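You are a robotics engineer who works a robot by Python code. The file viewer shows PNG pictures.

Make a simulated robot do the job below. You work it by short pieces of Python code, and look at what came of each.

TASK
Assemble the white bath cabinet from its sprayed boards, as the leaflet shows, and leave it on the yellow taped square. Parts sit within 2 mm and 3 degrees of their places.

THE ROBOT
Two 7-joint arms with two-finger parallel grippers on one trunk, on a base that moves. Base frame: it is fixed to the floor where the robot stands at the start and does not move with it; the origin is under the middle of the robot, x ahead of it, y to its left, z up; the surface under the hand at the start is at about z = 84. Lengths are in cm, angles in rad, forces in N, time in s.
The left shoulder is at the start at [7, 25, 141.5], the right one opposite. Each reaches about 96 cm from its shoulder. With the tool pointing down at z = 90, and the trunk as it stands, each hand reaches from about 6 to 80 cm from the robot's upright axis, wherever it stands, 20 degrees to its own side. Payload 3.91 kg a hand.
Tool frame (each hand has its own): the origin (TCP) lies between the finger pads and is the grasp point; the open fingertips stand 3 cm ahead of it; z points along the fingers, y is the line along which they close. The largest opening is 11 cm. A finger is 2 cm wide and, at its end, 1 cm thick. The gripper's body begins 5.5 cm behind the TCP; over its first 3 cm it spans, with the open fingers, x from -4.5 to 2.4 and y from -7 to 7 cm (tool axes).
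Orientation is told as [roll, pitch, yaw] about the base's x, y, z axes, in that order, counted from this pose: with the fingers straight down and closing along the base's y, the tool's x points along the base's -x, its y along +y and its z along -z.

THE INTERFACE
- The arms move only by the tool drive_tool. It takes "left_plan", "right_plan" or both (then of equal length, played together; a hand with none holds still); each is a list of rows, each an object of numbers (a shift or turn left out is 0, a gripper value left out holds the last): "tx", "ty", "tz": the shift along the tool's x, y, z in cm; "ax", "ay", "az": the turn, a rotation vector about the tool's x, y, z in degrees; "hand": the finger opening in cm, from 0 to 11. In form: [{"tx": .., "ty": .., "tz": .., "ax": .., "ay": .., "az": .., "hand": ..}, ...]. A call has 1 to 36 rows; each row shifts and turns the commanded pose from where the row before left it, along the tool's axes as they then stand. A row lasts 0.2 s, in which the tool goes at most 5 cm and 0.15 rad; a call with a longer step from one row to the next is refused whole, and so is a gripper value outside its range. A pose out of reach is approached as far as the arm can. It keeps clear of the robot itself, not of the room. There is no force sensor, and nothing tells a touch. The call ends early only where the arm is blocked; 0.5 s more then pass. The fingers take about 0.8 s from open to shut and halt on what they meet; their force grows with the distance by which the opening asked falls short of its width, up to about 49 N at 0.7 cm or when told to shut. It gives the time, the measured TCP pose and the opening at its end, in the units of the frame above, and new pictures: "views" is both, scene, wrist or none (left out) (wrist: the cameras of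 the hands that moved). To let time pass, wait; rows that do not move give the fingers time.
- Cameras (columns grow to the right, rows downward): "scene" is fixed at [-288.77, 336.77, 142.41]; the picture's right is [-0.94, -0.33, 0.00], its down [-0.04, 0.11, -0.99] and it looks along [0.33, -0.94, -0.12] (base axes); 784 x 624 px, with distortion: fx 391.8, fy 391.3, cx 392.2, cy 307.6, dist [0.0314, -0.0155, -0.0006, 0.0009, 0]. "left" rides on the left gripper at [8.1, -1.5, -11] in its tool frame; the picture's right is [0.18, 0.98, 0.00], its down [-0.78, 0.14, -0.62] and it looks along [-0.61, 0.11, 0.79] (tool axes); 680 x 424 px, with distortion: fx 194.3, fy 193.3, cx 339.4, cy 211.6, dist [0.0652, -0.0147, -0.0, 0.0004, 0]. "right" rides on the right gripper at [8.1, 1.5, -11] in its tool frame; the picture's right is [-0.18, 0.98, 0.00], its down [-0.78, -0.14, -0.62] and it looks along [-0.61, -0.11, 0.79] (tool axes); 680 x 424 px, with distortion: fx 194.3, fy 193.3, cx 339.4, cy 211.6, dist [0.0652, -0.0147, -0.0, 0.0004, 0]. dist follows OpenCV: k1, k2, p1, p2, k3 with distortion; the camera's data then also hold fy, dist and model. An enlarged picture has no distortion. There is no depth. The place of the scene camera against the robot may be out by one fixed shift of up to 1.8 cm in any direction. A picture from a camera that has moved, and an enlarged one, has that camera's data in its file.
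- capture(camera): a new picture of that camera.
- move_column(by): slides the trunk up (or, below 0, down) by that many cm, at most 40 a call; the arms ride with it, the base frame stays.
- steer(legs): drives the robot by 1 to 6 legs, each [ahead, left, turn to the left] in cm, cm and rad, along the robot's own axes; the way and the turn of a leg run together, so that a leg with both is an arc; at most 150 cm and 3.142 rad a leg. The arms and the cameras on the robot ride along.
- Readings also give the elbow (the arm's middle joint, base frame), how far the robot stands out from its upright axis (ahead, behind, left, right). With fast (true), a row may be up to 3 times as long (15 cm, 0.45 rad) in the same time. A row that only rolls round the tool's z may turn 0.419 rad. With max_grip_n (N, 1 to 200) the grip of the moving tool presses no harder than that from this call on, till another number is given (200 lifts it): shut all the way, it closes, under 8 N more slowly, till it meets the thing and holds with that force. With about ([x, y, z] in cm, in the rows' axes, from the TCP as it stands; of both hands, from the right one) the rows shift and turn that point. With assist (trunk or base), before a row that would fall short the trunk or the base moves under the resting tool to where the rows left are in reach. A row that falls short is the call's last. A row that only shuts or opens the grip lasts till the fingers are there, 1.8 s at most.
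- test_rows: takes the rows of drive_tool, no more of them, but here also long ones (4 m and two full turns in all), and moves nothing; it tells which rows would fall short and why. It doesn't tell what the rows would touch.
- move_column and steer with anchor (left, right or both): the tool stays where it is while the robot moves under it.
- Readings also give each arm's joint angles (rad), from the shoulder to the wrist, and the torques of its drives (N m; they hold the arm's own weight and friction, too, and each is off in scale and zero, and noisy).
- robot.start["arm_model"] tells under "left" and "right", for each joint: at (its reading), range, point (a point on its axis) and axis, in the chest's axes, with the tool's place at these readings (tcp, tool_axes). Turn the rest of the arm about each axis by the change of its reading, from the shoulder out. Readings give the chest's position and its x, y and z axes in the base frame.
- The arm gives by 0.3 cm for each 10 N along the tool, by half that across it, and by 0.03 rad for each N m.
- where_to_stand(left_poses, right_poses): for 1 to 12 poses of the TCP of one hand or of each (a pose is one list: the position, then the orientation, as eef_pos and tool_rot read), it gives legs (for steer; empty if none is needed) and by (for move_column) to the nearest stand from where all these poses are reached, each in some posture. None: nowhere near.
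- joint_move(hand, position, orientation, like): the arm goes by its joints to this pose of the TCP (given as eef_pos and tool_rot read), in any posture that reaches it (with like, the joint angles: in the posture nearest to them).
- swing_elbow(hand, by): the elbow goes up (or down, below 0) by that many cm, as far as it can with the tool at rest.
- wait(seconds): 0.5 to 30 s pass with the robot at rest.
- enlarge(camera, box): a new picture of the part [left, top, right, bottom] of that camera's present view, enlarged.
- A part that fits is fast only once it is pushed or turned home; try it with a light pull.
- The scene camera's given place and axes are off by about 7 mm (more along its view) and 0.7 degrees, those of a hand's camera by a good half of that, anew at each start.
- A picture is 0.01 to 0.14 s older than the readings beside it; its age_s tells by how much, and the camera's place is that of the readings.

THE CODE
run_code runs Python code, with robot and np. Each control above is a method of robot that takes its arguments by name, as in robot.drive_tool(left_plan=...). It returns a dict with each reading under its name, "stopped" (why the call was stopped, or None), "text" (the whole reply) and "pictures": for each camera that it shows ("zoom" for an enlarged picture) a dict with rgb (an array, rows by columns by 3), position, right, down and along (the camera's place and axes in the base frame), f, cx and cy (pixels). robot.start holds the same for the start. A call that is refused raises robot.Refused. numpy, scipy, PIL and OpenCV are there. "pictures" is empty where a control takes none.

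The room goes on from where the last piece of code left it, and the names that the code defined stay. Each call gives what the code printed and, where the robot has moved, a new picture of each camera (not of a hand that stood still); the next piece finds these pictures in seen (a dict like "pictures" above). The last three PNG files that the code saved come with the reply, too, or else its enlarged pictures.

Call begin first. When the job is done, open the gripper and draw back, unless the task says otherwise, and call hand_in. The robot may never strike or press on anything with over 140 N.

Request:
begin()

```text
The code runs in /workdir/runs/start0.
clock: 0.0
left_eef_pos: [54.2, 39.99, 107.55]
left_tool_rot: [-0.001, 0.0, -0.001]
left_opening: 11.01
left_joint angles: [0.517, 0.908, -0.518, 1.791, 1.03, -1.775, 0.501]
left_joint torques: [17.15, 11.97, 8.13, 4.71, -0.03, -0.03, 0.01]
left_elbow: [21.37, 55.67, 119.94]
right_eef_pos: [61.95, -10.5, 104.93]
right_tool_rot: [-0.001, 0.002, 0.0]
right_opening: 11.0
right_joint angles: [0.616, 0.072, -0.473, 1.503, 0.356, -2.014, 0.52]
right_joint torques: [20.19, -1.97, 1.87, 7.51, 0.02, 0.17, -0.34]
right_elbow: [31.44, -27.01, 110.03]
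trunk travel left (down, up): [-85.0, 9.0]
robot x, y, heading: [-0.2, -0.15, 0.003]
stands out: [67.6, 29.0, 64.7, 34.0]
chest position: [0.49, 0.18, 141.49]
chest axes: [[1.0, 0.0, -0.0036], [0.0, 1.0, -0.0013], [0.0036, 0.0013, 1.0]]
at 0 s; pictures: scene, right, left
```

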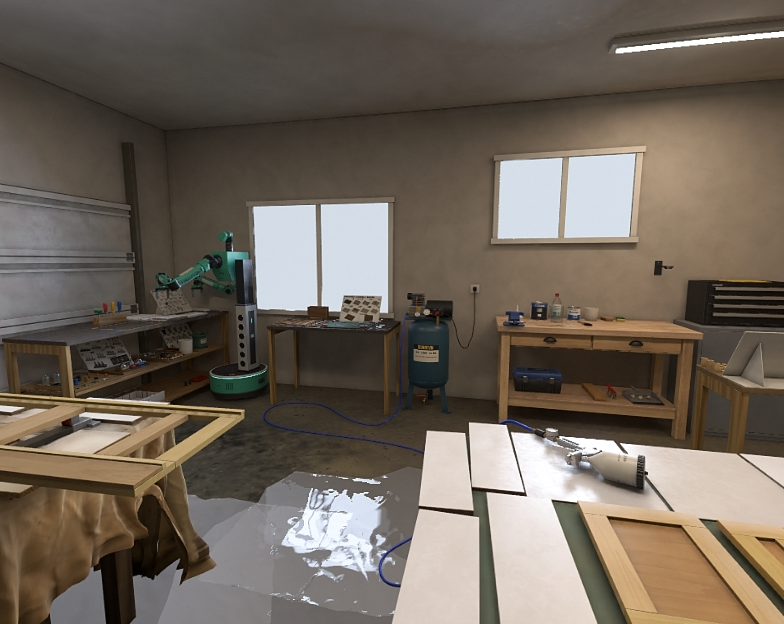

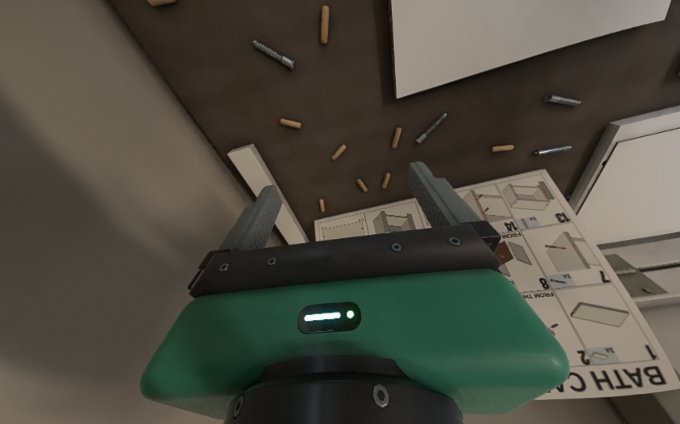

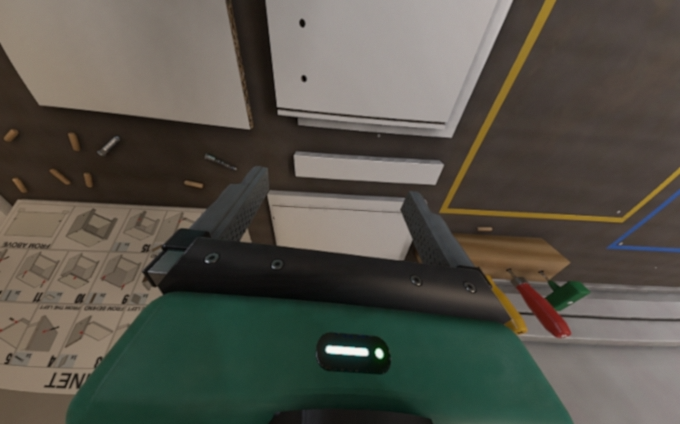

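```python
import json, time, os
print(os.getcwd())
for k,v in robot.start.items():
    if k=='pictures':
        for c,p in v.items():
            print(c,{kk:(vv if kk!='rgb' else vv.shape) for kk,vv in p.items()})
    else: print(k,v)
print([m for m in dir(robot) if not m.startswith('_')])
r=robot.enlarge(camera='scene',box=[0,220,260,420])
print(r['text'])
r=robot.enlarge(camera='scene',box=[250,270,420,400])
```

```text
/workdir/runs/start0
stopped None
text clock: 0.0
left_eef_pos: [54.2, 39.99, 107.55]
left_tool_rot: [-0.001, 0.0, -0.001]
left_opening: 11.01
left_joint angles: [0.517, 0.908, -0.518, 1.791, 1.03, -1.775, 0.501]
left_joint torques: [17.15, 11.97, 8.13, 4.71, -0.03, -0.03, 0.01]
left_elbow: [21.37, 55.67, 119.94]
right_eef_pos: [61.95, -10.5, 104.93]
right_tool_rot: [-0.001, 0.002, 0.0]
right_opening: 11.0
right_joint angles: [0.616, 0.072, -0.473, 1.503, 0.356, -2.014, 0.52]
right_joint torques: [20.19, -1.97, 1.87, 7.51, 0.02, 0.17, -0.34]
right_elbow: [31.44, -27.01, 110.03]
trunk travel left (down, up): [-85.0, 9.0]
robot x, y, heading: [-0.2, -0.15, 0.003]
stands out: [67.6, 29.0, 64.7, 34.0]
chest position: [0.49, 0.18, 141.49]
chest axes: [[1.0, 0.0, -0.0036], [0.0, 1.0, -0.0013], [0.0036, 0.0013, 1.0]]
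clock 0.0
left_eef_pos [54.2, 39.99, 107.55]
left_tool_rot [-0.001, 0.0, -0.001]
left_opening 11.01
left_joint angles [0.517, 0.908, -0.518, 1.791, 1.03, -1.775, 0.501]
left_joint torques [17.15, 11.97, 8.13, 4.71, -0.03, -0.03, 0.01]
left_elbow [21.37, 55.67, 119.94]
right_eef_pos [61.95, -10.5, 104.93]
right_tool_rot [-0.001, 0.002, 0.0]
right_opening 11.0
right_joint angles [0.616, 0.072, -0.473, 1.503, 0.356, -2.014, 0.52]
right_joint torques [20.19, -1.97, 1.87, 7.51, 0.02, 0.17, -0.34]
right_elbow [31.44, -27.01, 110.03]
trunk travel left (down, up) [-85.0, 9.0]
robot x, y, heading [-0.2, -0.15, 0.003]
stands out [67.6, 29.0, 64.7, 34.0]
chest position [0.49, 0.18, 141.49]
chest axes [[1.0, 0.0, -0.0036], [0.0, 1.0, -0.0013], [0.0036, 0.0013, 1.0]]
scene {'position': array([-288.77,  336.77,  142.41]), 'right': array([-0.9432, -0.3323,  0.    ]), 'down': array([-0.0399,  0.1132, -0.9928]), 'along': array([ 0.3299, -0.9364, -0.12  ]), 'f': 391.8, 'cx': 392.2, 'cy': 307.6, 'fy': 391.3, 'dist': array([ 0.0314, -0.0155, -0.0006,  0.0009,  0.    ]), 'model': 'radial', 'age_s': 0.084, 'rgb': (624, 784, 3)}
right {'position': array([ 53.85,  -9.05, 115.87]), 'right': array([ 0.179 ,  0.9838, -0.0016]), 'down': array([ 0.7765, -0.1403,  0.6144]), 'along': array([ 0.6042, -0.1112, -0.7891]), 'f': 194.3, 'cx': 339.4, 'cy': 211.6, 'fy': 193.3, 'dist': array([ 0.0652, -0.0147, -0.    ,  0.0004,  0.    ]), 'model': 'radial', 'age_s': 0.05, 'rgb': (424, 680, 3)}
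left {'position': array([ 46.02,  38.63, 118.63]), 'right': array([-0.1772,  0.9842, -0.001 ]), 'down': array([0.7751, 0.1402, 0.6161]), 'along': array([ 0.6065,  0.1084, -0.7877]), 'f': 194.3, 'cx': 339.4, 'cy': 211.6, 'fy': 193.3, 'dist': array([ 0.0652, -0.0147, -0.    ,  0.0004,  0.    ]), 'model': 'radial', 'age_s': 0.027, 'rgb': (424, 680, 3)}
arm_model {'left': {'at': [0.51662, 0.9074, -0.51906, 1.79123, 1.02957, -1.77413, 0.50073], 'range': [[-1.15192, 2.96706], [-0.40143, 2.56563], [-2.56563, 2.56563], [0.03491, 2.51327], [-2.86234, 2.86234], [-2.00713, 2.00713], [-3.00197, 3.00197]], 'point': [[6.49, 17.25, 0.08], [6.49, 24.81, 0.09], [10.16, 34.28, -6.31], [20.63, 55.75, -21.06], [31.8, 51.58, -19.61], [53.38, 39.74, -14.42], [53.41, 39.75, -19.92]], 'axis': [[0.0, -1.0, -0.0013], [0.8677, -0.0007, 0.4971], [-0.3061, -0.7886, 0.5333], [-0.0903, -0.5336, -0.8409], [-0.8578, 0.4706, -0.2065], [-0.4802, -0.8772, -0.0044], [-0.0062, -0.0017, 1.0]], 'slides': [False, False, False, False, False, False, False], 'tcp': [53.5, 39.77, -33.42], 'tool_axes': [[-1.0, 0.0001, -0.0062], [0.0001, 1.0, 0.0017], [0.0062, 0.0017, -1.0]]}, 'right': {'at': [0.61593, 0.07243, -0.47333, 1.50255, 0.35657, -2.01359, 0.51976], 'range': [[-1.15192, 2.96706], [-0.40143, 2.56563], [-2.56563, 2.56563], [0.03491, 2.51327], [-2.86234, 2.86234], [-2.00713, 2.00713], [-3.00197, 3.00197]], 'point': [[6.49, -17.63, 0.03], [6.49, -25.19, 0.02], [13.44, -26.04, -9.72], [31.14, -27.13, -31.48], [41.45, -22.03, -28.03], [61.11, -10.75, -17.11], [61.15, -10.74, -22.61]], 'axis': [[0.0, -1.0, -0.0013], [-0.8142, 0.0008, -0.5806], [0.5791, -0.0713, -0.8121], [0.3338, -0.8881, 0.316], [0.7815, 0.4481, 0.4341], [0.4968, -0.8679, 0.0016], [0.0061, 0.0017, -1.0]], 'slides': [False, False, False, False, False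, False, False], 'tcp': [61.23, -10.72, -36.11], 'tool_axes': [[-1.0, -0.0001, -0.0061], [-0.0001, 1.0, 0.0017], [0.0061, 0.0017, -1.0]]}}
['Refused', 'start']
3.07 times; it has an f, cx and cy of its own
at 0 s; pictures: 002_zoom.png, 003_zoom.png
```

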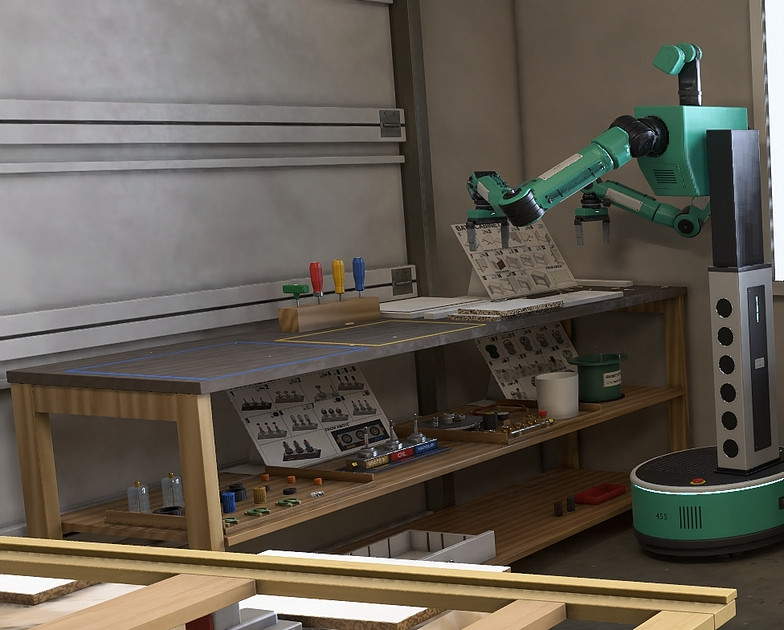

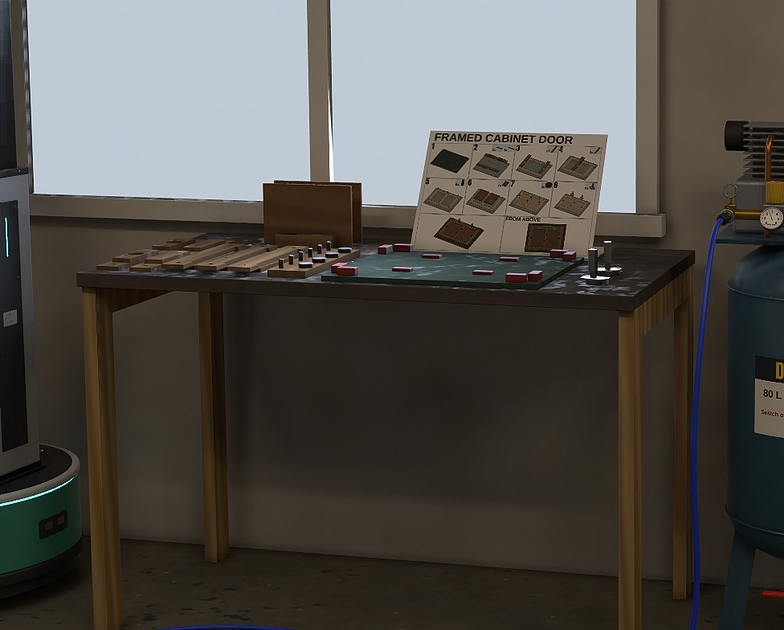

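```python
lib = r'''
import numpy as np, cv2, time, pickle
from scipy.spatial.transform import Rotation as Rot, Slerp
from PIL import Image
np.set_printoptions(precision=3, suppress=True, linewidth=160)
R0=np.diag([-1.,1.,-1.])
def rpy2R(rpy): return Rot.from_euler('xyz',rpy).as_matrix()@R0
def R2rpy(R): return Rot.from_matrix(R@R0.T).as_euler('xyz')
def Rd(r=0,p=0,y=0): return rpy2R(np.radians([r,p,y]))
def rotv(v): return Rot.from_rotvec(v).as_matrix()
def Rz(d): return rotv([0,0,np.radians(d)])
def Ry(d): return rotv([0,np.radians(d),0])
def Rx(d): return rotv([np.radians(d),0,0])
def unit(v):
    v=np.array(v,float); return v/np.linalg.norm(v)
def Rzy(z,y):
    z=unit(z); y=np.array(y,float); y=unit(y-z*(y@z)); return np.c_[np.cross(y,z),y,z]
def Rzx(z,x):
    z=unit(z); x=np.array(x,float); x=unit(x-z*(x@z)); return np.c_[x,np.cross(z,x),z]
if 'S' not in globals(): S={}
def upd(r):
    for k,v in r.items():
        if k not in('pictures','text'): S[k]=v
    S['text']=r.get('text')
    return r
def pose(h): return np.array(S[h+'_eef_pos'],float), rpy2R(S[h+'_tool_rot'])
def st(h=None):
    for hh in ([h] if h else ['left','right']):
        print(hh,'pos',np.array(S[hh+'_eef_pos']),'rpy',np.degrees(S[hh+'_tool_rot']).round(1),'open',S[hh+'_opening'],'q',np.array(S[hh+'_joint angles']).round(2),'elb',np.array(S[hh+'_elbow']).round(0))
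    print('base',S['robot x, y, heading'],'chest',S['chest position'],'t',S['clock'],'stopped',S.get('stopped'))
def mkrows(p0,Ra,p1,Rb,n,hand=None):
    rv=Rot.from_matrix(Ra.T@Rb).as_rotvec()/n
    rows=[];R=Ra.copy();d=(np.array(p1,float)-p0)/n
    for i in range(n):
        t=R.T@d
        row=dict(tx=float(t[0]),ty=float(t[1]),tz=float(t[2]),ax=float(np.degrees(rv[0])),ay=float(np.degrees(rv[1])),az=float(np.degrees(rv[2])))
        if hand is not None: row['hand']=float(hand)
        rows.append(row); R=R@rotv(rv)
    return rows
def nrows(p0,Ra,p1,Rb,v=4.0,w=0.13):
    return max(1,int(np.ceil(np.linalg.norm(np.array(p1)-p0)/v)),int(np.ceil(np.linalg.norm(Rot.from_matrix(Ra.T@Rb).as_rotvec())/w)))
def save(img,name):
    Image.fromarray(np.ascontiguousarray(img).astype(np.uint8)).save(name)
'''
open('lib0.py','w').write(lib); exec(lib)
upd(robot.start)
pl,Rl=pose('left'); pr,Rr=pose('right')
Rt=Rd(0,-20,0)
print(Rt)
L=mkrows(pl,Rl,[45,40,125],Rd(0,0,0),7); Rr_=mkrows(pr,Rr,[52,-3,122],Rd(0,-35,0),7)
print(robot.test_rows(left_plan=L,right_plan=Rr_)['text'])
r=upd(robot.drive_tool(left_plan=L,right_plan=Rr_)); st()
```

```text
[[-0.94   0.     0.342]
 [ 0.     1.     0.   ]
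 [-0.342  0.    -0.94 ]]
every row is in reach
left pos [ 50.66  39.96 114.72] rpy [-0.1  0.  -0.1] open 11.01 q [ 0.6   1.07 -0.56  1.96  1.22 -1.81  0.63] elb [ 20.  60. 126.]
right pos [ 57.71  -5.61 111.88] rpy [  0.1 -14.    0. ] open 11.0 q [ 0.63  0.13 -0.66  1.82  0.36 -2.02  0.76] elb [ 32. -29. 110.]
base [-0.02, 0.12, -0.004] chest [0.55, 0.06, 141.46] t 2.1 stopped stopped in row 5 (right hand): the arm was blocked; the commanded pose is now the measured one
at 2 s; pictures: scene, right, left
```

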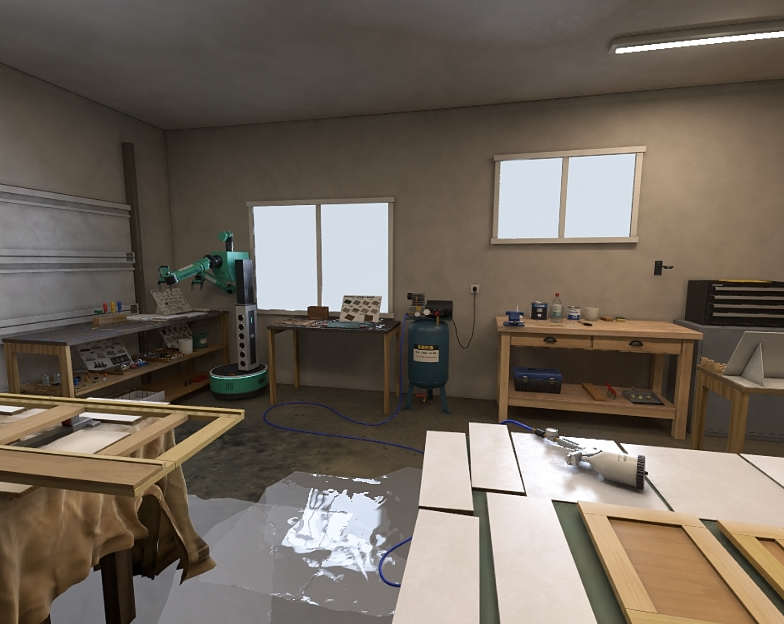

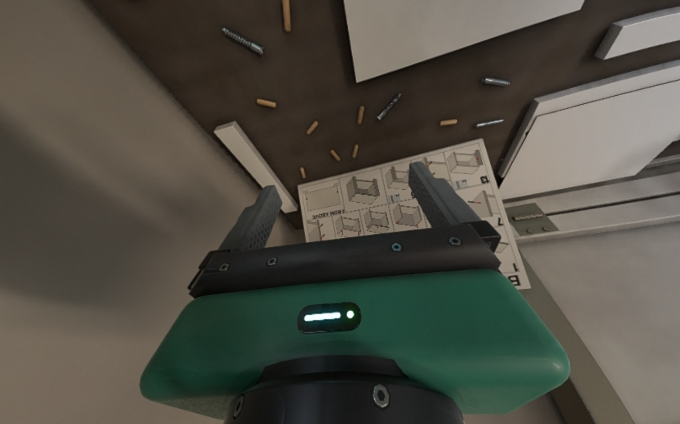

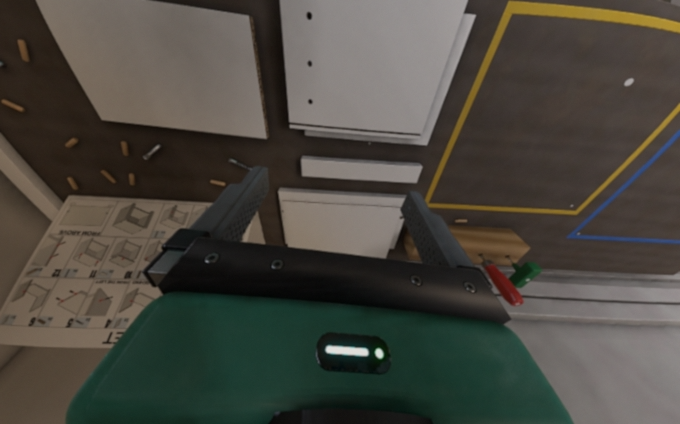

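```python
r=robot.enlarge(camera='scene',box=[140,220,270,325])
print(S['text'])
lib = r'''
AM=robot.start['arm_model']
def chestT():
    return np.array(S['chest position'],float), np.array(S['chest axes'],float).T
def fk_c(h,q,full=False):
    m=AM[h]; R=np.eye(3); t=np.zeros(3); pts=[];axs=[]
    for i in range(7):
        a=unit(m['axis'][i]); p=np.array(m['point'][i])
        pts.append(R@p+t); axs.append(R@a)
        Ri=rotv(a*(q[i]-m['at'][i])); ti=p-Ri@p
        t=R@ti+t; R=R@Ri
    P=R@np.array(m['tcp'])+t; RR=R@np.array(m['tool_axes']).T
    if full: return P,RR,np.array(pts),np.array(axs)
    return P,RR
def fk(h,q=None):
    if q is None: q=S[h+'_joint angles']
    c,C=chestT(); P,RR=fk_c(h,q); return c+C@P, C@RR
'''
open('lib1.py','w').write(lib); exec(lib)
for h in ['left','right']:
    P,RR=fk(h); print(P,np.degrees(R2rpy(RR)),pose(h)[0])
    P,RR,pts,axs=fk_c(h,np.zeros(7),True); print(P,RR,pts,axs,sep='\n')
```

```text
clock: 2.1
left_eef_pos: [50.66, 39.96, 114.72]
left_tool_rot: [-0.001, 0.0, -0.001]
left_opening: 11.01
left_joint angles: [0.604, 1.07, -0.565, 1.962, 1.223, -1.806, 0.628]
left_joint torques: [15.58, 12.67, 9.14, 3.22, 0.05, 0.05, 0.01]
left_elbow: [19.83, 59.59, 125.88]
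right_eef_pos: [57.71, -5.61, 111.88]
right_tool_rot: [0.002, -0.245, 0.0]
right_opening: 11.0
right_joint angles: [0.628, 0.126, -0.663, 1.817, 0.365, -2.019, 0.764]
right_joint torques: [18.32, -2.79, 2.94, 7.0, -0.21, 0.23, -0.21]
right_elbow: [31.6, -28.8, 110.0]
left joints allow a turn about the tool's z of: [3.665, -2.443]
right joints allow a turn about the tool's z of: [2.094, -4.363]
trunk travel left (down, up): [-85.0, 9.0]
robot x, y, heading: [-0.02, 0.12, -0.004]
stands out: [60.5, 29.0, 68.4, 35.9]
chest position: [0.55, 0.06, 141.46]
chest axes: [[1.0, -0.0006, -0.0041], [0.0006, 1.0, -0.0011], [0.0041, 0.0011, 1.0]]
stopped in row 5 (right hand): the arm was blocked; the commanded pose is now the measured one
[ 50.249  39.659 114.957] [-0.051 -0.198 -0.109] [ 50.66  39.96 114.72]
[  6.836  24.938 -95.916]
[[-1.    -0.     0.004]
 [-0.     1.     0.001]
 [-0.004  0.001 -1.   ]]
[[  6.49   17.25    0.08 ]
 [  6.49   24.81    0.09 ]
 [  6.53   24.831 -11.915]
 [  8.634  24.866 -39.909]
 [  6.681  24.885 -51.76 ]
 [  6.766  24.917 -76.916]
 [  6.782  24.923 -82.416]]
[[ 0.    -1.    -0.001]
 [ 1.    -0.     0.004]
 [-0.004 -0.001  1.   ]
 [ 0.    -1.    -0.001]
 [-0.004 -0.001  1.   ]
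 [ 0.    -1.    -0.001]
 [-0.004 -0.001  1.   ]]
[ 57.156  -5.775 111.997] [  0.233 -14.386   0.076] [ 57.71  -5.61 111.88]
[  6.836 -25.063 -95.975]
[[-1.    -0.     0.004]
 [-0.     1.     0.001]
 [-0.004  0.001 -1.   ]]
[[  6.49  -17.63    0.03 ]
 [  6.49  -25.19    0.02 ]
 [  6.537 -25.169 -11.975]
 [  8.633 -25.132 -39.968]
 [  6.673 -25.119 -51.816]
 [  6.764 -25.082 -76.975]
 [  6.79  -25.077 -82.475]]
[[ 0.    -1.    -0.001]
 [-1.     0.    -0.004]
 [ 0.004  0.001 -1.   ]
 [ 0.    -1.    -0.001]
 [ 0.004  0.001 -1.   ]
 [ 0.    -1.    -0.001]
 [ 0.004  0.001 -1.   ]]
at 2 s; pictures: 007_zoom.png
```

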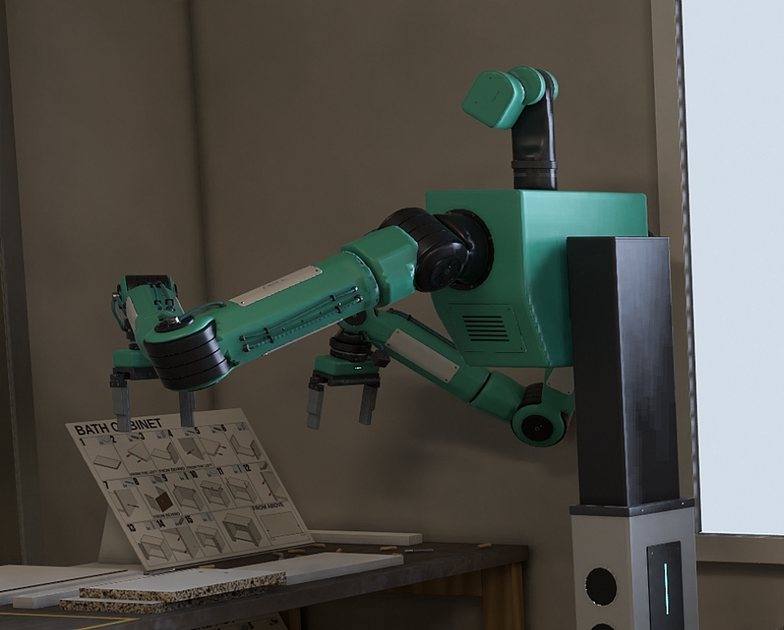

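```python
lib = r'''
def camR(p): return np.array([p['right'],p['down'],p['along']],float)   # rows: base->cam
def camK(p): return np.array([[p['f'],0,p['cx']],[0,p.get('fy',p['f']) or p['f'],p['cy']],[0,0,1.]])
def camD(p):
    d=p.get('dist'); return np.zeros(5) if d is None else np.array(d,float)
def ray(p,uv):
    uv=np.array(uv,float).reshape(-1,1,2)
    n=cv2.undistortPointsIter(uv,camK(p),camD(p),None,None,(3,50,1e-9)).reshape(-1,2) if hasattr(cv2,'undistortPointsIter') else cv2.undistortPoints(uv,camK(p),camD(p)).reshape(-1,2)
    d=np.c_[n,np.ones(len(n))]@camR(p); return d/np.linalg.norm(d,axis=1)[:,None]
def onz(p,uv,z):
    d=ray(p,uv); o=np.array(p['position']); t=(z-o[2])/d[:,2]; return np.squeeze(o+d*t[:,None])
def onplane(p,uv,p0,n):
    d=ray(p,uv); o=np.array(p['position']); n=np.array(n,float); t=((np.array(p0)-o)@n)/(d@n); return np.squeeze(o+d*t[:,None])
def proj(p,X):
    X=np.array(X,float).reshape(-1,3); c=(X-p['position'])@camR(p).T
    x=c[:,0]/c[:,2]; y=c[:,1]/c[:,2]; k1,k2,p1,p2,k3=camD(p); r2=x*x+y*y; s=1+k1*r2+k2*r2*r2+k3*r2**3
    xd=x*s+2*p1*x*y+p2*(r2+2*x*x); yd=y*s+p1*(r2+2*y*y)+2*p2*x*y; K=camK(p)
    uv=np.c_[K[0,0]*xd+K[0,2],K[1,1]*yd+K[1,2]]
    uv[(c[:,2]<=0.01)|((r2>4.3)&(abs(k1)>0))]=-1e4
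    return np.squeeze(uv)
def tri(obs):
    A=np.zeros((3,3));b=np.zeros(3);L=[]
    for p,uv in obs:
        d=ray(p,uv)[0];M=np.eye(3)-np.outer(d,d);A+=M;b+=M@p['position'];L.append((M,np.array(p['position'])))
    X=np.linalg.solve(A,b); return X,np.array([np.linalg.norm(M@(X-o)) for M,o in L])
'''
open('lib2.py','w').write(lib); exec(lib)
z=robot.enlarge(camera='scene',box=[250,270,420,400])['pictures']['zoom']
print({k:v for k,v in z.items() if k!='rgb'})
print(onz(z,[[100,541],[240,548],[600,577],[700,583]],0))
sc=seen['scene']
print(onz(sc,[[4,339],[67,345],[226,312]],84))
pr_=seen['right']
print(onz(pr_,[[105,5],[212,133],[300,228],[355,82],[583,6]],84))
print(onz(robot.start['pictures']['right'],[[107,3],[228,155]],84))
print(proj(sc,S['right_elbow']))
z=robot.enlarge(camera='scene',box=[190,260,255,312])
```

```text
{'position': array([-288.77,  336.77,  142.41]), 'right': array([-0.943, -0.332,  0.   ]), 'down': array([-0.04 ,  0.113, -0.993]), 'along': array([ 0.33 , -0.936, -0.12 ]), 'f': 1811.3, 'cx': 655.5, 'cy': 188.2, 'age_s': 0.106}
[[ -10.928  -32.435    0.   ]
 [ -47.087  -39.304    0.   ]
 [-139.037  -48.819    0.   ]
 [-162.601  -52.657    0.   ]]
[[ 77.633 160.074  84.   ]
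 [ 11.262 158.605  84.   ]
 [ 35.269 -16.979  84.   ]]
[[ 46.575 -31.058  84.   ]
 [ 63.419 -29.912  84.   ]
 [ 98.606 -24.828  84.   ]
 [ 59.846  -2.134  84.   ]
 [ 57.359  27.846  84.   ]]
[[ 45.285 -33.279  84.   ]
 [ 63.16  -29.63   84.   ]]
[234.963 288.445]
at 2 s; pictures: 008_zoom.png, 009_zoom.png
```

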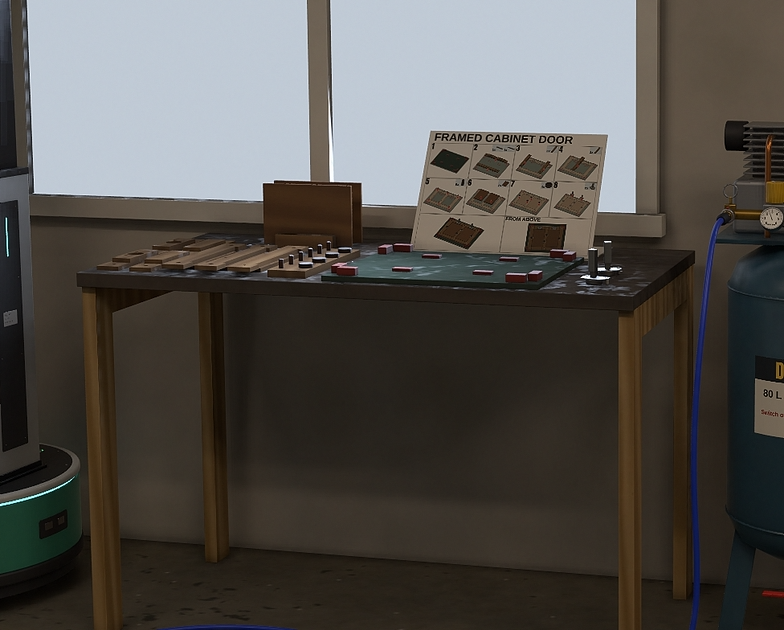

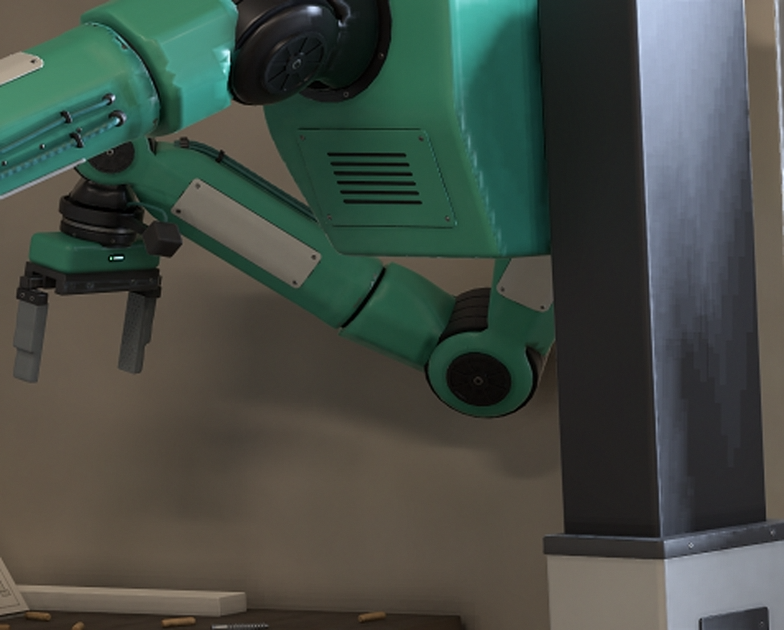

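```python
pl,Rl=pose('left')
L=mkrows(pl,Rl,[48,38,124],Rd(0,25,0),6)
print(robot.test_rows(left_plan=L)['text'])
r=upd(robot.drive_tool(left_plan=L,views='wrist')); st()
```

```text
every row is in reach
left pos [ 47.82  37.73 124.15] rpy [ 0.4 24.9 -0.1] open 11.01 q [ 1.31  1.1  -1.24  1.84  1.79 -2.02  0.8 ] elb [ 26.  60. 137.]
right pos [ 57.55  -5.5  111.79] rpy [  0.1 -14.1   0.1] open 11.0 q [ 0.63  0.13 -0.66  1.82  0.36 -2.02  0.76] elb [ 32. -29. 110.]
base [0.06, -0.32, 0.006] chest [0.52, 0.32, 141.46] t 4.4 stopped None
at 4 s; pictures: scene, left
```

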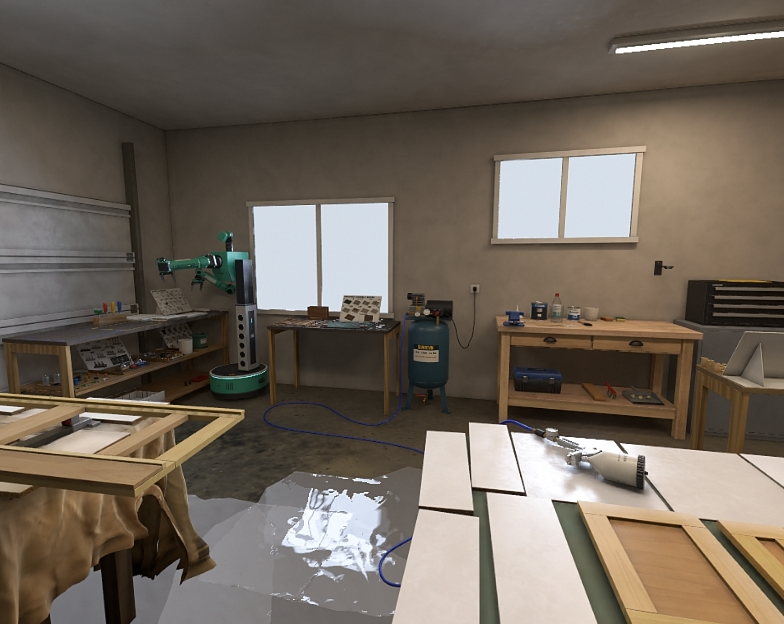

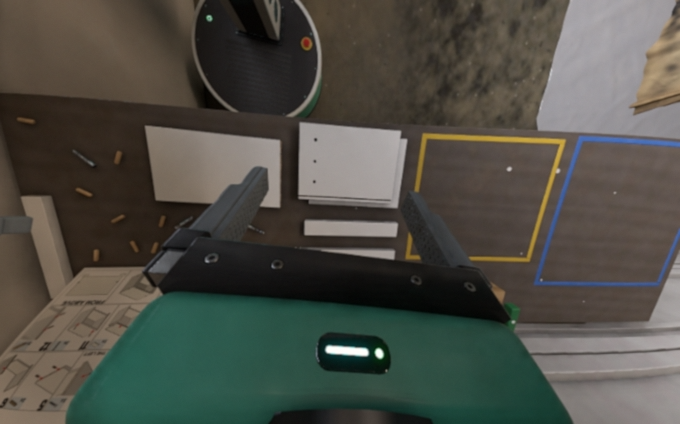

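```python
lib = r'''
def ortho(p,x0,x1,y0,y1,z,ppc=5,grid=10,name=None,F=None):
    # picture: up=+x, left=+y ; F=(origin,R) optional frame
    H=int((x1-x0)*ppc);W=int((y1-y0)*ppc)
    xs=x1-(np.arange(H)+.5)/ppc; ys=y1-(np.arange(W)+.5)/ppc
    X,Y=np.meshgrid(xs,ys,indexing='ij'); P=np.c_[X.ravel(),Y.ravel(),np.full(X.size,z)]
    if F is not None: P=P@F[1].T+F[0]
    uv=proj(p,P).reshape(H,W,2).astype(np.float32)
    im=cv2.remap(np.ascontiguousarray(p['rgb']),uv[...,0],uv[...,1],cv2.INTER_CUBIC)
    if grid:
        im=im.copy(); ov=im.copy()
        for x in np.arange(np.ceil(x0/grid)*grid,x1,grid):
            r=int(round((x1-x)*ppc-.5)); cv2.line(ov,(0,r),(W,r),(0,255,255),1)
        for y in np.arange(np.ceil(y0/grid)*grid,y1,grid):
            c=int(round((y1-y)*ppc-.5)); cv2.line(ov,(c,0),(c,H),(0,255,255),1)
        im=cv2.addWeighted(ov,.25,im,.75,0)
        for x in np.arange(np.ceil(x0/grid)*grid,x1,grid):
            r=int((x1-x)*ppc); cv2.putText(im,'%g'%round(x,2),(2,r-2),0,.4,(255,255,0),1)
        for y in np.arange(np.ceil(y0/grid)*grid,y1,grid):
            c=int((y1-y)*ppc); cv2.putText(im,'%g'%round(y,2),(c+2,12),0,.4,(255,255,0),1)
    if name: save(im,name)
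    return im
'''
open('lib3.py','w').write(lib); exec(lib)
pl_=seen['left']
ortho(pl_,10,110,-45,170,84,5,10,'o.png')
print(onz(pl_,[[5,94],[200,109],[330,119],[540,131],[675,140],[422,133],[566,140],[529,260],[407,258],[650,320],[520,322]],84))
```

```text
[[ 41.778 -31.532  84.   ]
 [ 37.352   6.472  84.   ]
 [ 33.66   36.383  84.   ]
 [ 27.618  92.101  84.   ]
 [ 23.266 132.768  84.   ]
 [ 32.906  60.752  84.   ]
 [ 28.662 100.235  84.   ]
 [ 64.191 104.301  84.   ]
 [ 68.746  65.67   84.   ]
 [ 80.746 158.281  84.   ]
 [ 86.716 109.778  84.   ]]
at 4 s; pictures: o.png
```

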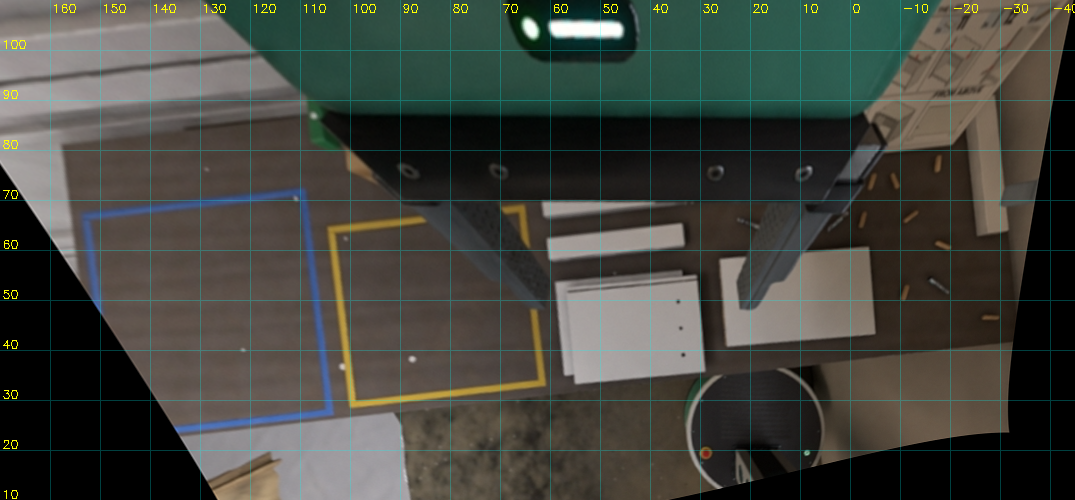

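```python
r=upd(robot.steer(legs=[[0,8,0.112],[0,32,0]])); print(r['text'])
```

```text
clock: 7.8
left_eef_pos: [39.5, 82.65, 124.16]
left_tool_rot: [0.0, 0.434, 0.111]
left_opening: 11.01
left_joint angles: [1.311, 1.108, -1.236, 1.841, 1.792, -2.016, 0.801]
left_joint torques: [19.36, 2.91, 9.14, 0.74, 0.3, -0.38, 0.1]
left_elbow: [15.68, 102.51, 137.16]
right_eef_pos: [53.75, 40.66, 111.85]
right_tool_rot: [0.0, -0.248, 0.108]
right_opening: 11.0
right_joint angles: [0.628, 0.126, -0.663, 1.817, 0.365, -2.021, 0.764]
right_joint torques: [18.12, -1.4, 3.77, 6.74, -0.12, 0.4, -0.35]
right_elbow: [30.64, 14.77, 110.19]
trunk travel left (down, up): [-85.0, 9.0]
robot x, y, heading: [-4.04, 40.02, 0.112]
stands out: [62.3, 29.0, 68.3, 35.7]
chest position: [-3.49, 40.39, 141.48]
chest axes: [[0.9943, 0.1067, -0.0036], [-0.1067, 0.9943, -0.0025], [0.0033, 0.0029, 1.0]]
at 8 s; pictures: scene, right, left
```

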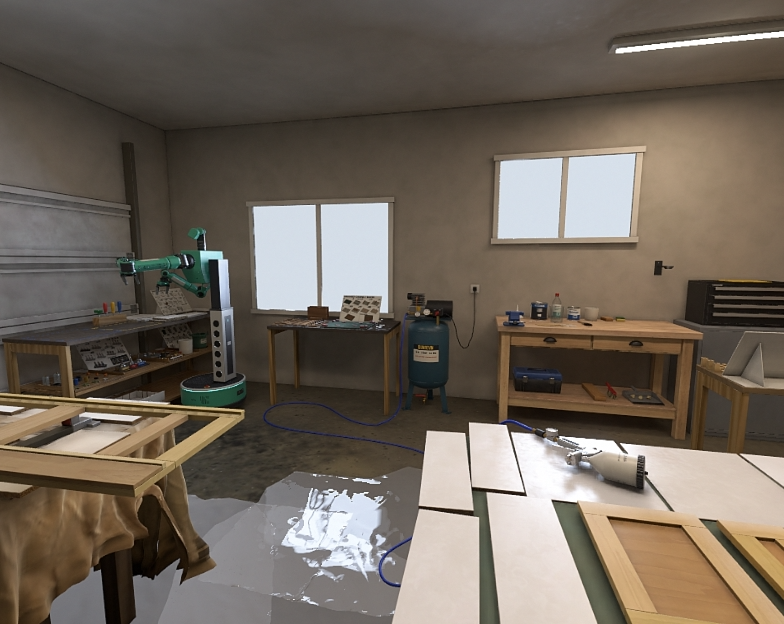

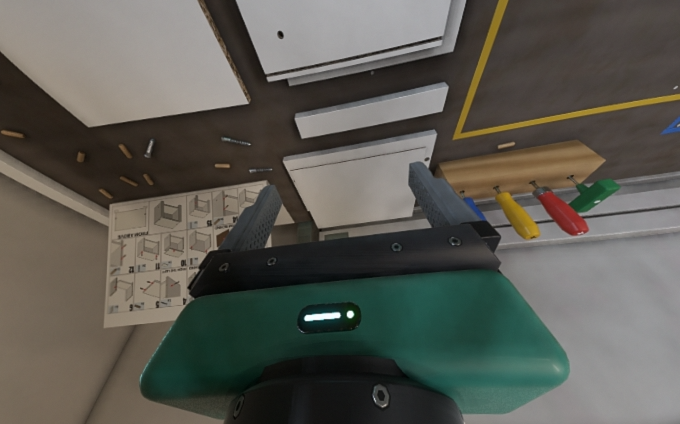

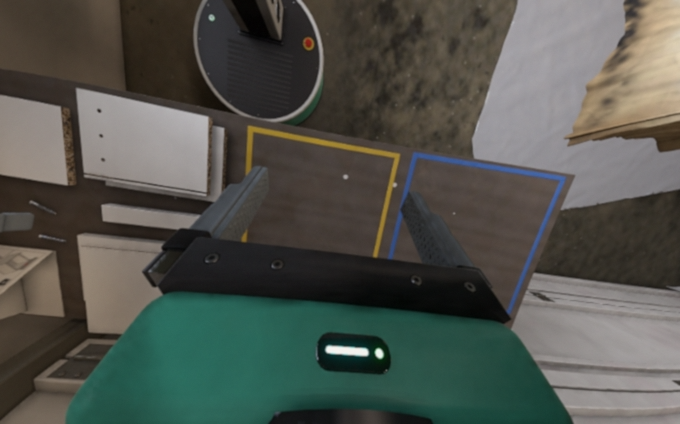

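```python
lib = r'''
TH=0.112; RW=rotv([0,0,-TH])   # base -> bench axes
def picW(p):
    if p.get('W'): return p
    q=dict(p); q['W']=True
    for k in('position','right','down','along'): q[k]=RW@np.array(p[k],float)
    return q
def pose(h): return RW@np.array(S[h+'_eef_pos'],float), RW@rpy2R(S[h+'_tool_rot'])
def chestT(): return RW@np.array(S['chest position'],float), RW@np.array(S['chest axes'],float).T
def st(h=None):
    for hh in ([h] if h else ['left','right']):
        p,R=pose(hh)
        print(hh,'pos',p.round(2),'rpy',np.degrees(R2rpy(R)).round(1),'open',S[hh+'_opening'],'q',np.array(S[hh+'_joint angles']).round(2),'elb',(RW@S[hh+'_elbow']).round(0))
    c,C=chestT()
    print('chest',c.round(1),'head %.1f'%np.degrees(np.arctan2(C[1,0],C[0,0])),'t',S['clock'],'stopped',S.get('stopped'))
def cap(h):
    r=robot.capture(camera=h); p=picW(r['pictures'][h]); p['h']=h
    if h!='scene': p['tp'],p['tR']=pose(h)
    return p
def zoom(h,box):
    r=robot.enlarge(camera=h,box=[int(round(b)) for b in box]); p=picW(r['pictures']['zoom']); p['h']=h; p['box']=box
    if h!='scene': p['tp'],p['tR']=pose(h)
    return p
class Stop(Exception): pass
def drive(h,rows,**kw):
    r=upd(robot.drive_tool(**{h+'_plan':rows},**kw))
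    if r['stopped']: print('STOPPED',r['stopped']); st(h); raise Stop(r['stopped'])
    return r
def go(h,p,R=None,v=4.0,w=0.13,hand=None,test=True,**kw):
    p0,Ra=pose(h)
    if R is None: R=Ra
    if p is None: p=p0
    n=nrows(p0,Ra,p,R,v,w); rows=mkrows(p0,Ra,p,R,n,hand)
    if test:
        t=robot.test_rows(**{h+'_plan':rows[:36]})['text']
        if not t.startswith('every row'): print(t); raise Stop('reach')
    for i in range(0,n,36): r=drive(h,rows[i:i+36],**kw)
    return r
def jmove(h,p,R,like=None):
    kw={} if like is None else dict(like=[float(x) for x in like])
    r=upd(robot.joint_move(hand=h,position=[float(x) for x in RW.T@np.array(p,float)],orientation=[float(x) for x in R2rpy(RW.T@R)],**kw))
    if r['stopped']: print('STOPPED',r['stopped']); st(h); raise Stop(r['stopped'])
    return r
'''
open('lib4.py','w').write(lib); exec(lib)
st()
p=picW(seen['right'])
print(onz(p,[[110,205],[268,181]],84))
go('right',[58,0,114],Rd(0,-50,-10)); st()
```

```text
left pos [ 48.49  77.72 124.16] rpy [ 0.  24.9 -0.1] open 11.01 q [ 1.31  1.11 -1.24  1.84  1.79 -2.02  0.8 ] elb [ 27. 100. 137.]
right pos [ 57.96  34.4  111.85] rpy [  0.  -14.2  -0.2] open 11.0 q [ 0.63  0.13 -0.66  1.82  0.36 -2.02  0.76] elb [ 32.  11. 110.]
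chest [  1.   40.5 141.5] head -0.3 t 7.8 stopped None
[[ 77.321 -27.532  84.   ]
 [ 77.504  14.473  84.   ]]
left pos [ 48.55  77.53 124.2 ] rpy [ 0.1 24.9 -0.1] open 11.01 q [ 1.31  1.11 -1.24  1.84  1.79 -2.02  0.8 ] elb [ 27. 100. 137.]
right pos [ 58.05  -0.13 114.04] rpy [ -0.2 -49.7  -9.9] open 11.0 q [ 0.11  0.78 -0.13  2.13  0.35 -1.26  0.65] elb [ 12. -13. 113.]
chest [  1.   40.1 141.5] head -0.3 t 10.1 stopped None
at 10 s; pictures: scene, right
```

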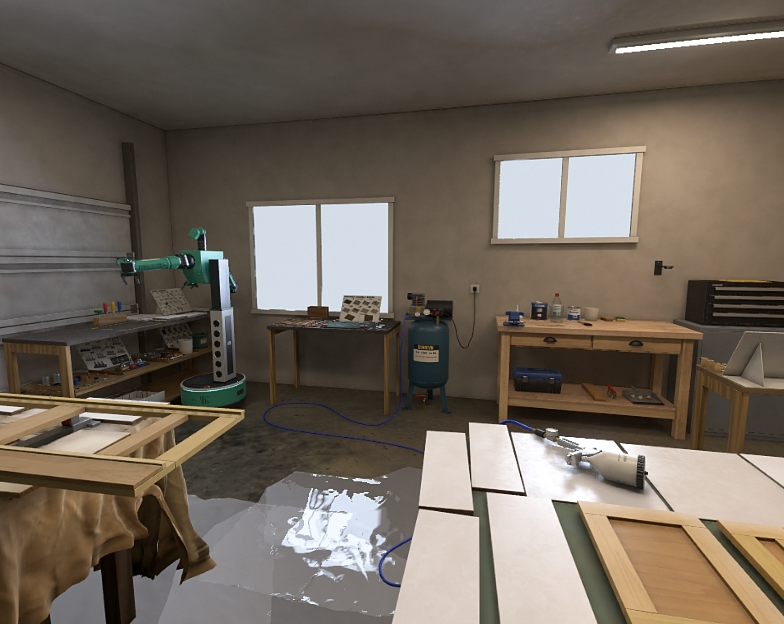

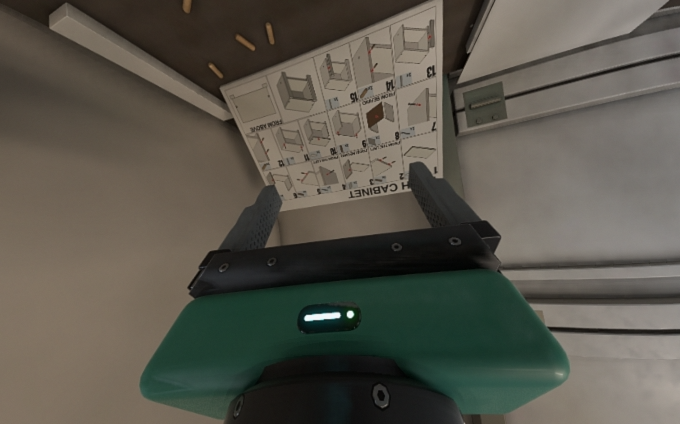

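```python
lib = r'''
CAMP={'left':np.array([8.1,-1.5,-11]),'right':np.array([8.1,1.5,-11])}
def camgo(h,c,R,**kw): return go(h,np.array(c,float)-R@CAMP[h],R,**kw)
def zoomat(h,pts,p=None,pad=4):
    if p is None: p=cap(h)
    uv=proj(p,pts).reshape(-1,2); a=uv.min(0)-pad; b=uv.max(0)+pad
    Hh,Ww=p['rgb'].shape[:2]
    return zoom(h,[max(0,a[0]),max(0,a[1]),min(Ww,b[0]),min(Hh,b[1])])
'''
open('lib5.py','w').write(lib); exec(lib)
p0=p; p1=picW(seen['right'])
print(tri([(p0,[105,327]),(p1,[278,211])]))
print(tri([(p0,[110,205]),(p1,[221,87])]))
camgo('right',[60,-6,122],Rd(0,-40,-6)); st('right')
```

```text
(array([ 92.425, -27.848, 109.634]), array([0.226, 0.226]))
(array([ 77.164, -27.019,  84.455]), array([0.177, 0.177]))
right pos [ 73.02  -8.89 118.87] rpy [  0.5 -40.2  -6.1] open 11.0 q [ 0.65  0.76 -0.26  1.53  0.68 -1.32  0.26] elb [ 27. -12. 119.]
chest [  1.   39.9 141.4] head -0.3 t 11.8 stopped None
at 12 s; pictures: scene, right
```

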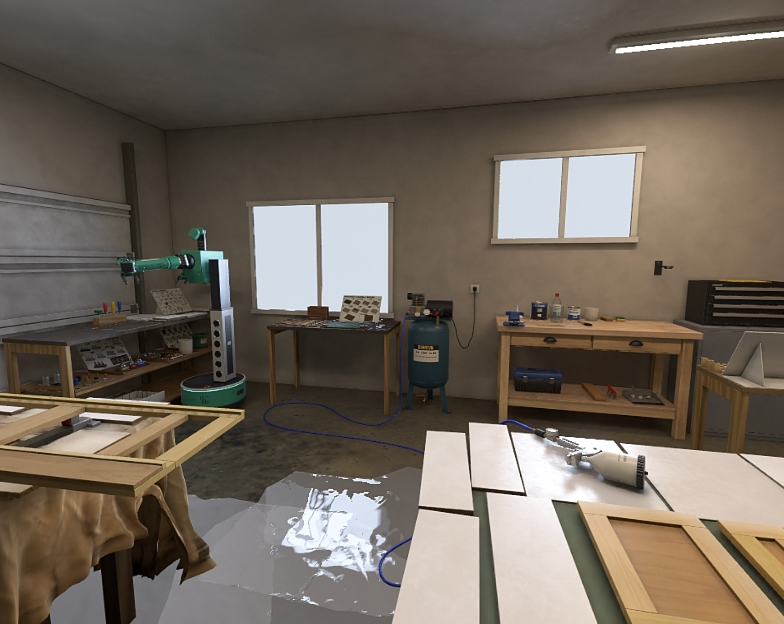

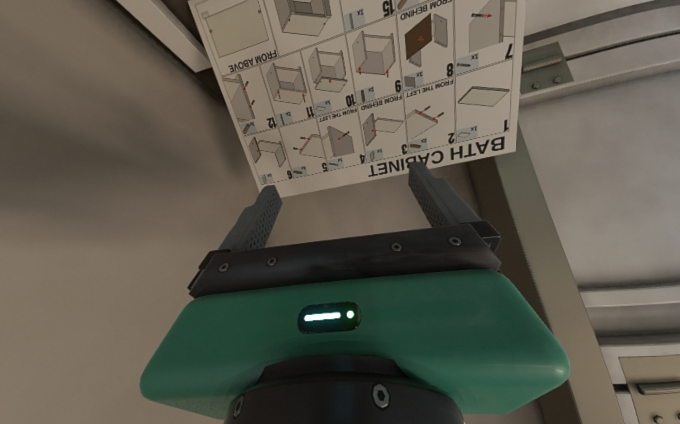

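```python
LO=np.array([77.3,-27.4,84.2]); Lup=unit([15.2,0,25.3]); Ly=np.array([0,1.,0]); LF=(LO,np.c_[Lup,Ly,np.cross(Lup,Ly)])
def leaf(a0,a1,b0,b1,name,ppc=70,gain=1.6):
    pts=[LO+Lup*a+Ly*b for a in(a0,a1) for b in (b0,b1)]
    z=zoomat('right',pts,pad=1)
    im=ortho(z,a0,a1,b0,b1,0,ppc,0,None,LF)
    im=np.clip(im.astype(float)*gain,0,255); save(im,name); return im
leaf(17,27.5,27,42.5,'l1.png',80); leaf(17,27.5,13.5,29,'l2.png',80); leaf(17,27.5,-0.5,15,'l3.png',80)
```

```text
at 12 s; pictures: l1.png, l2.png, l3.png
```

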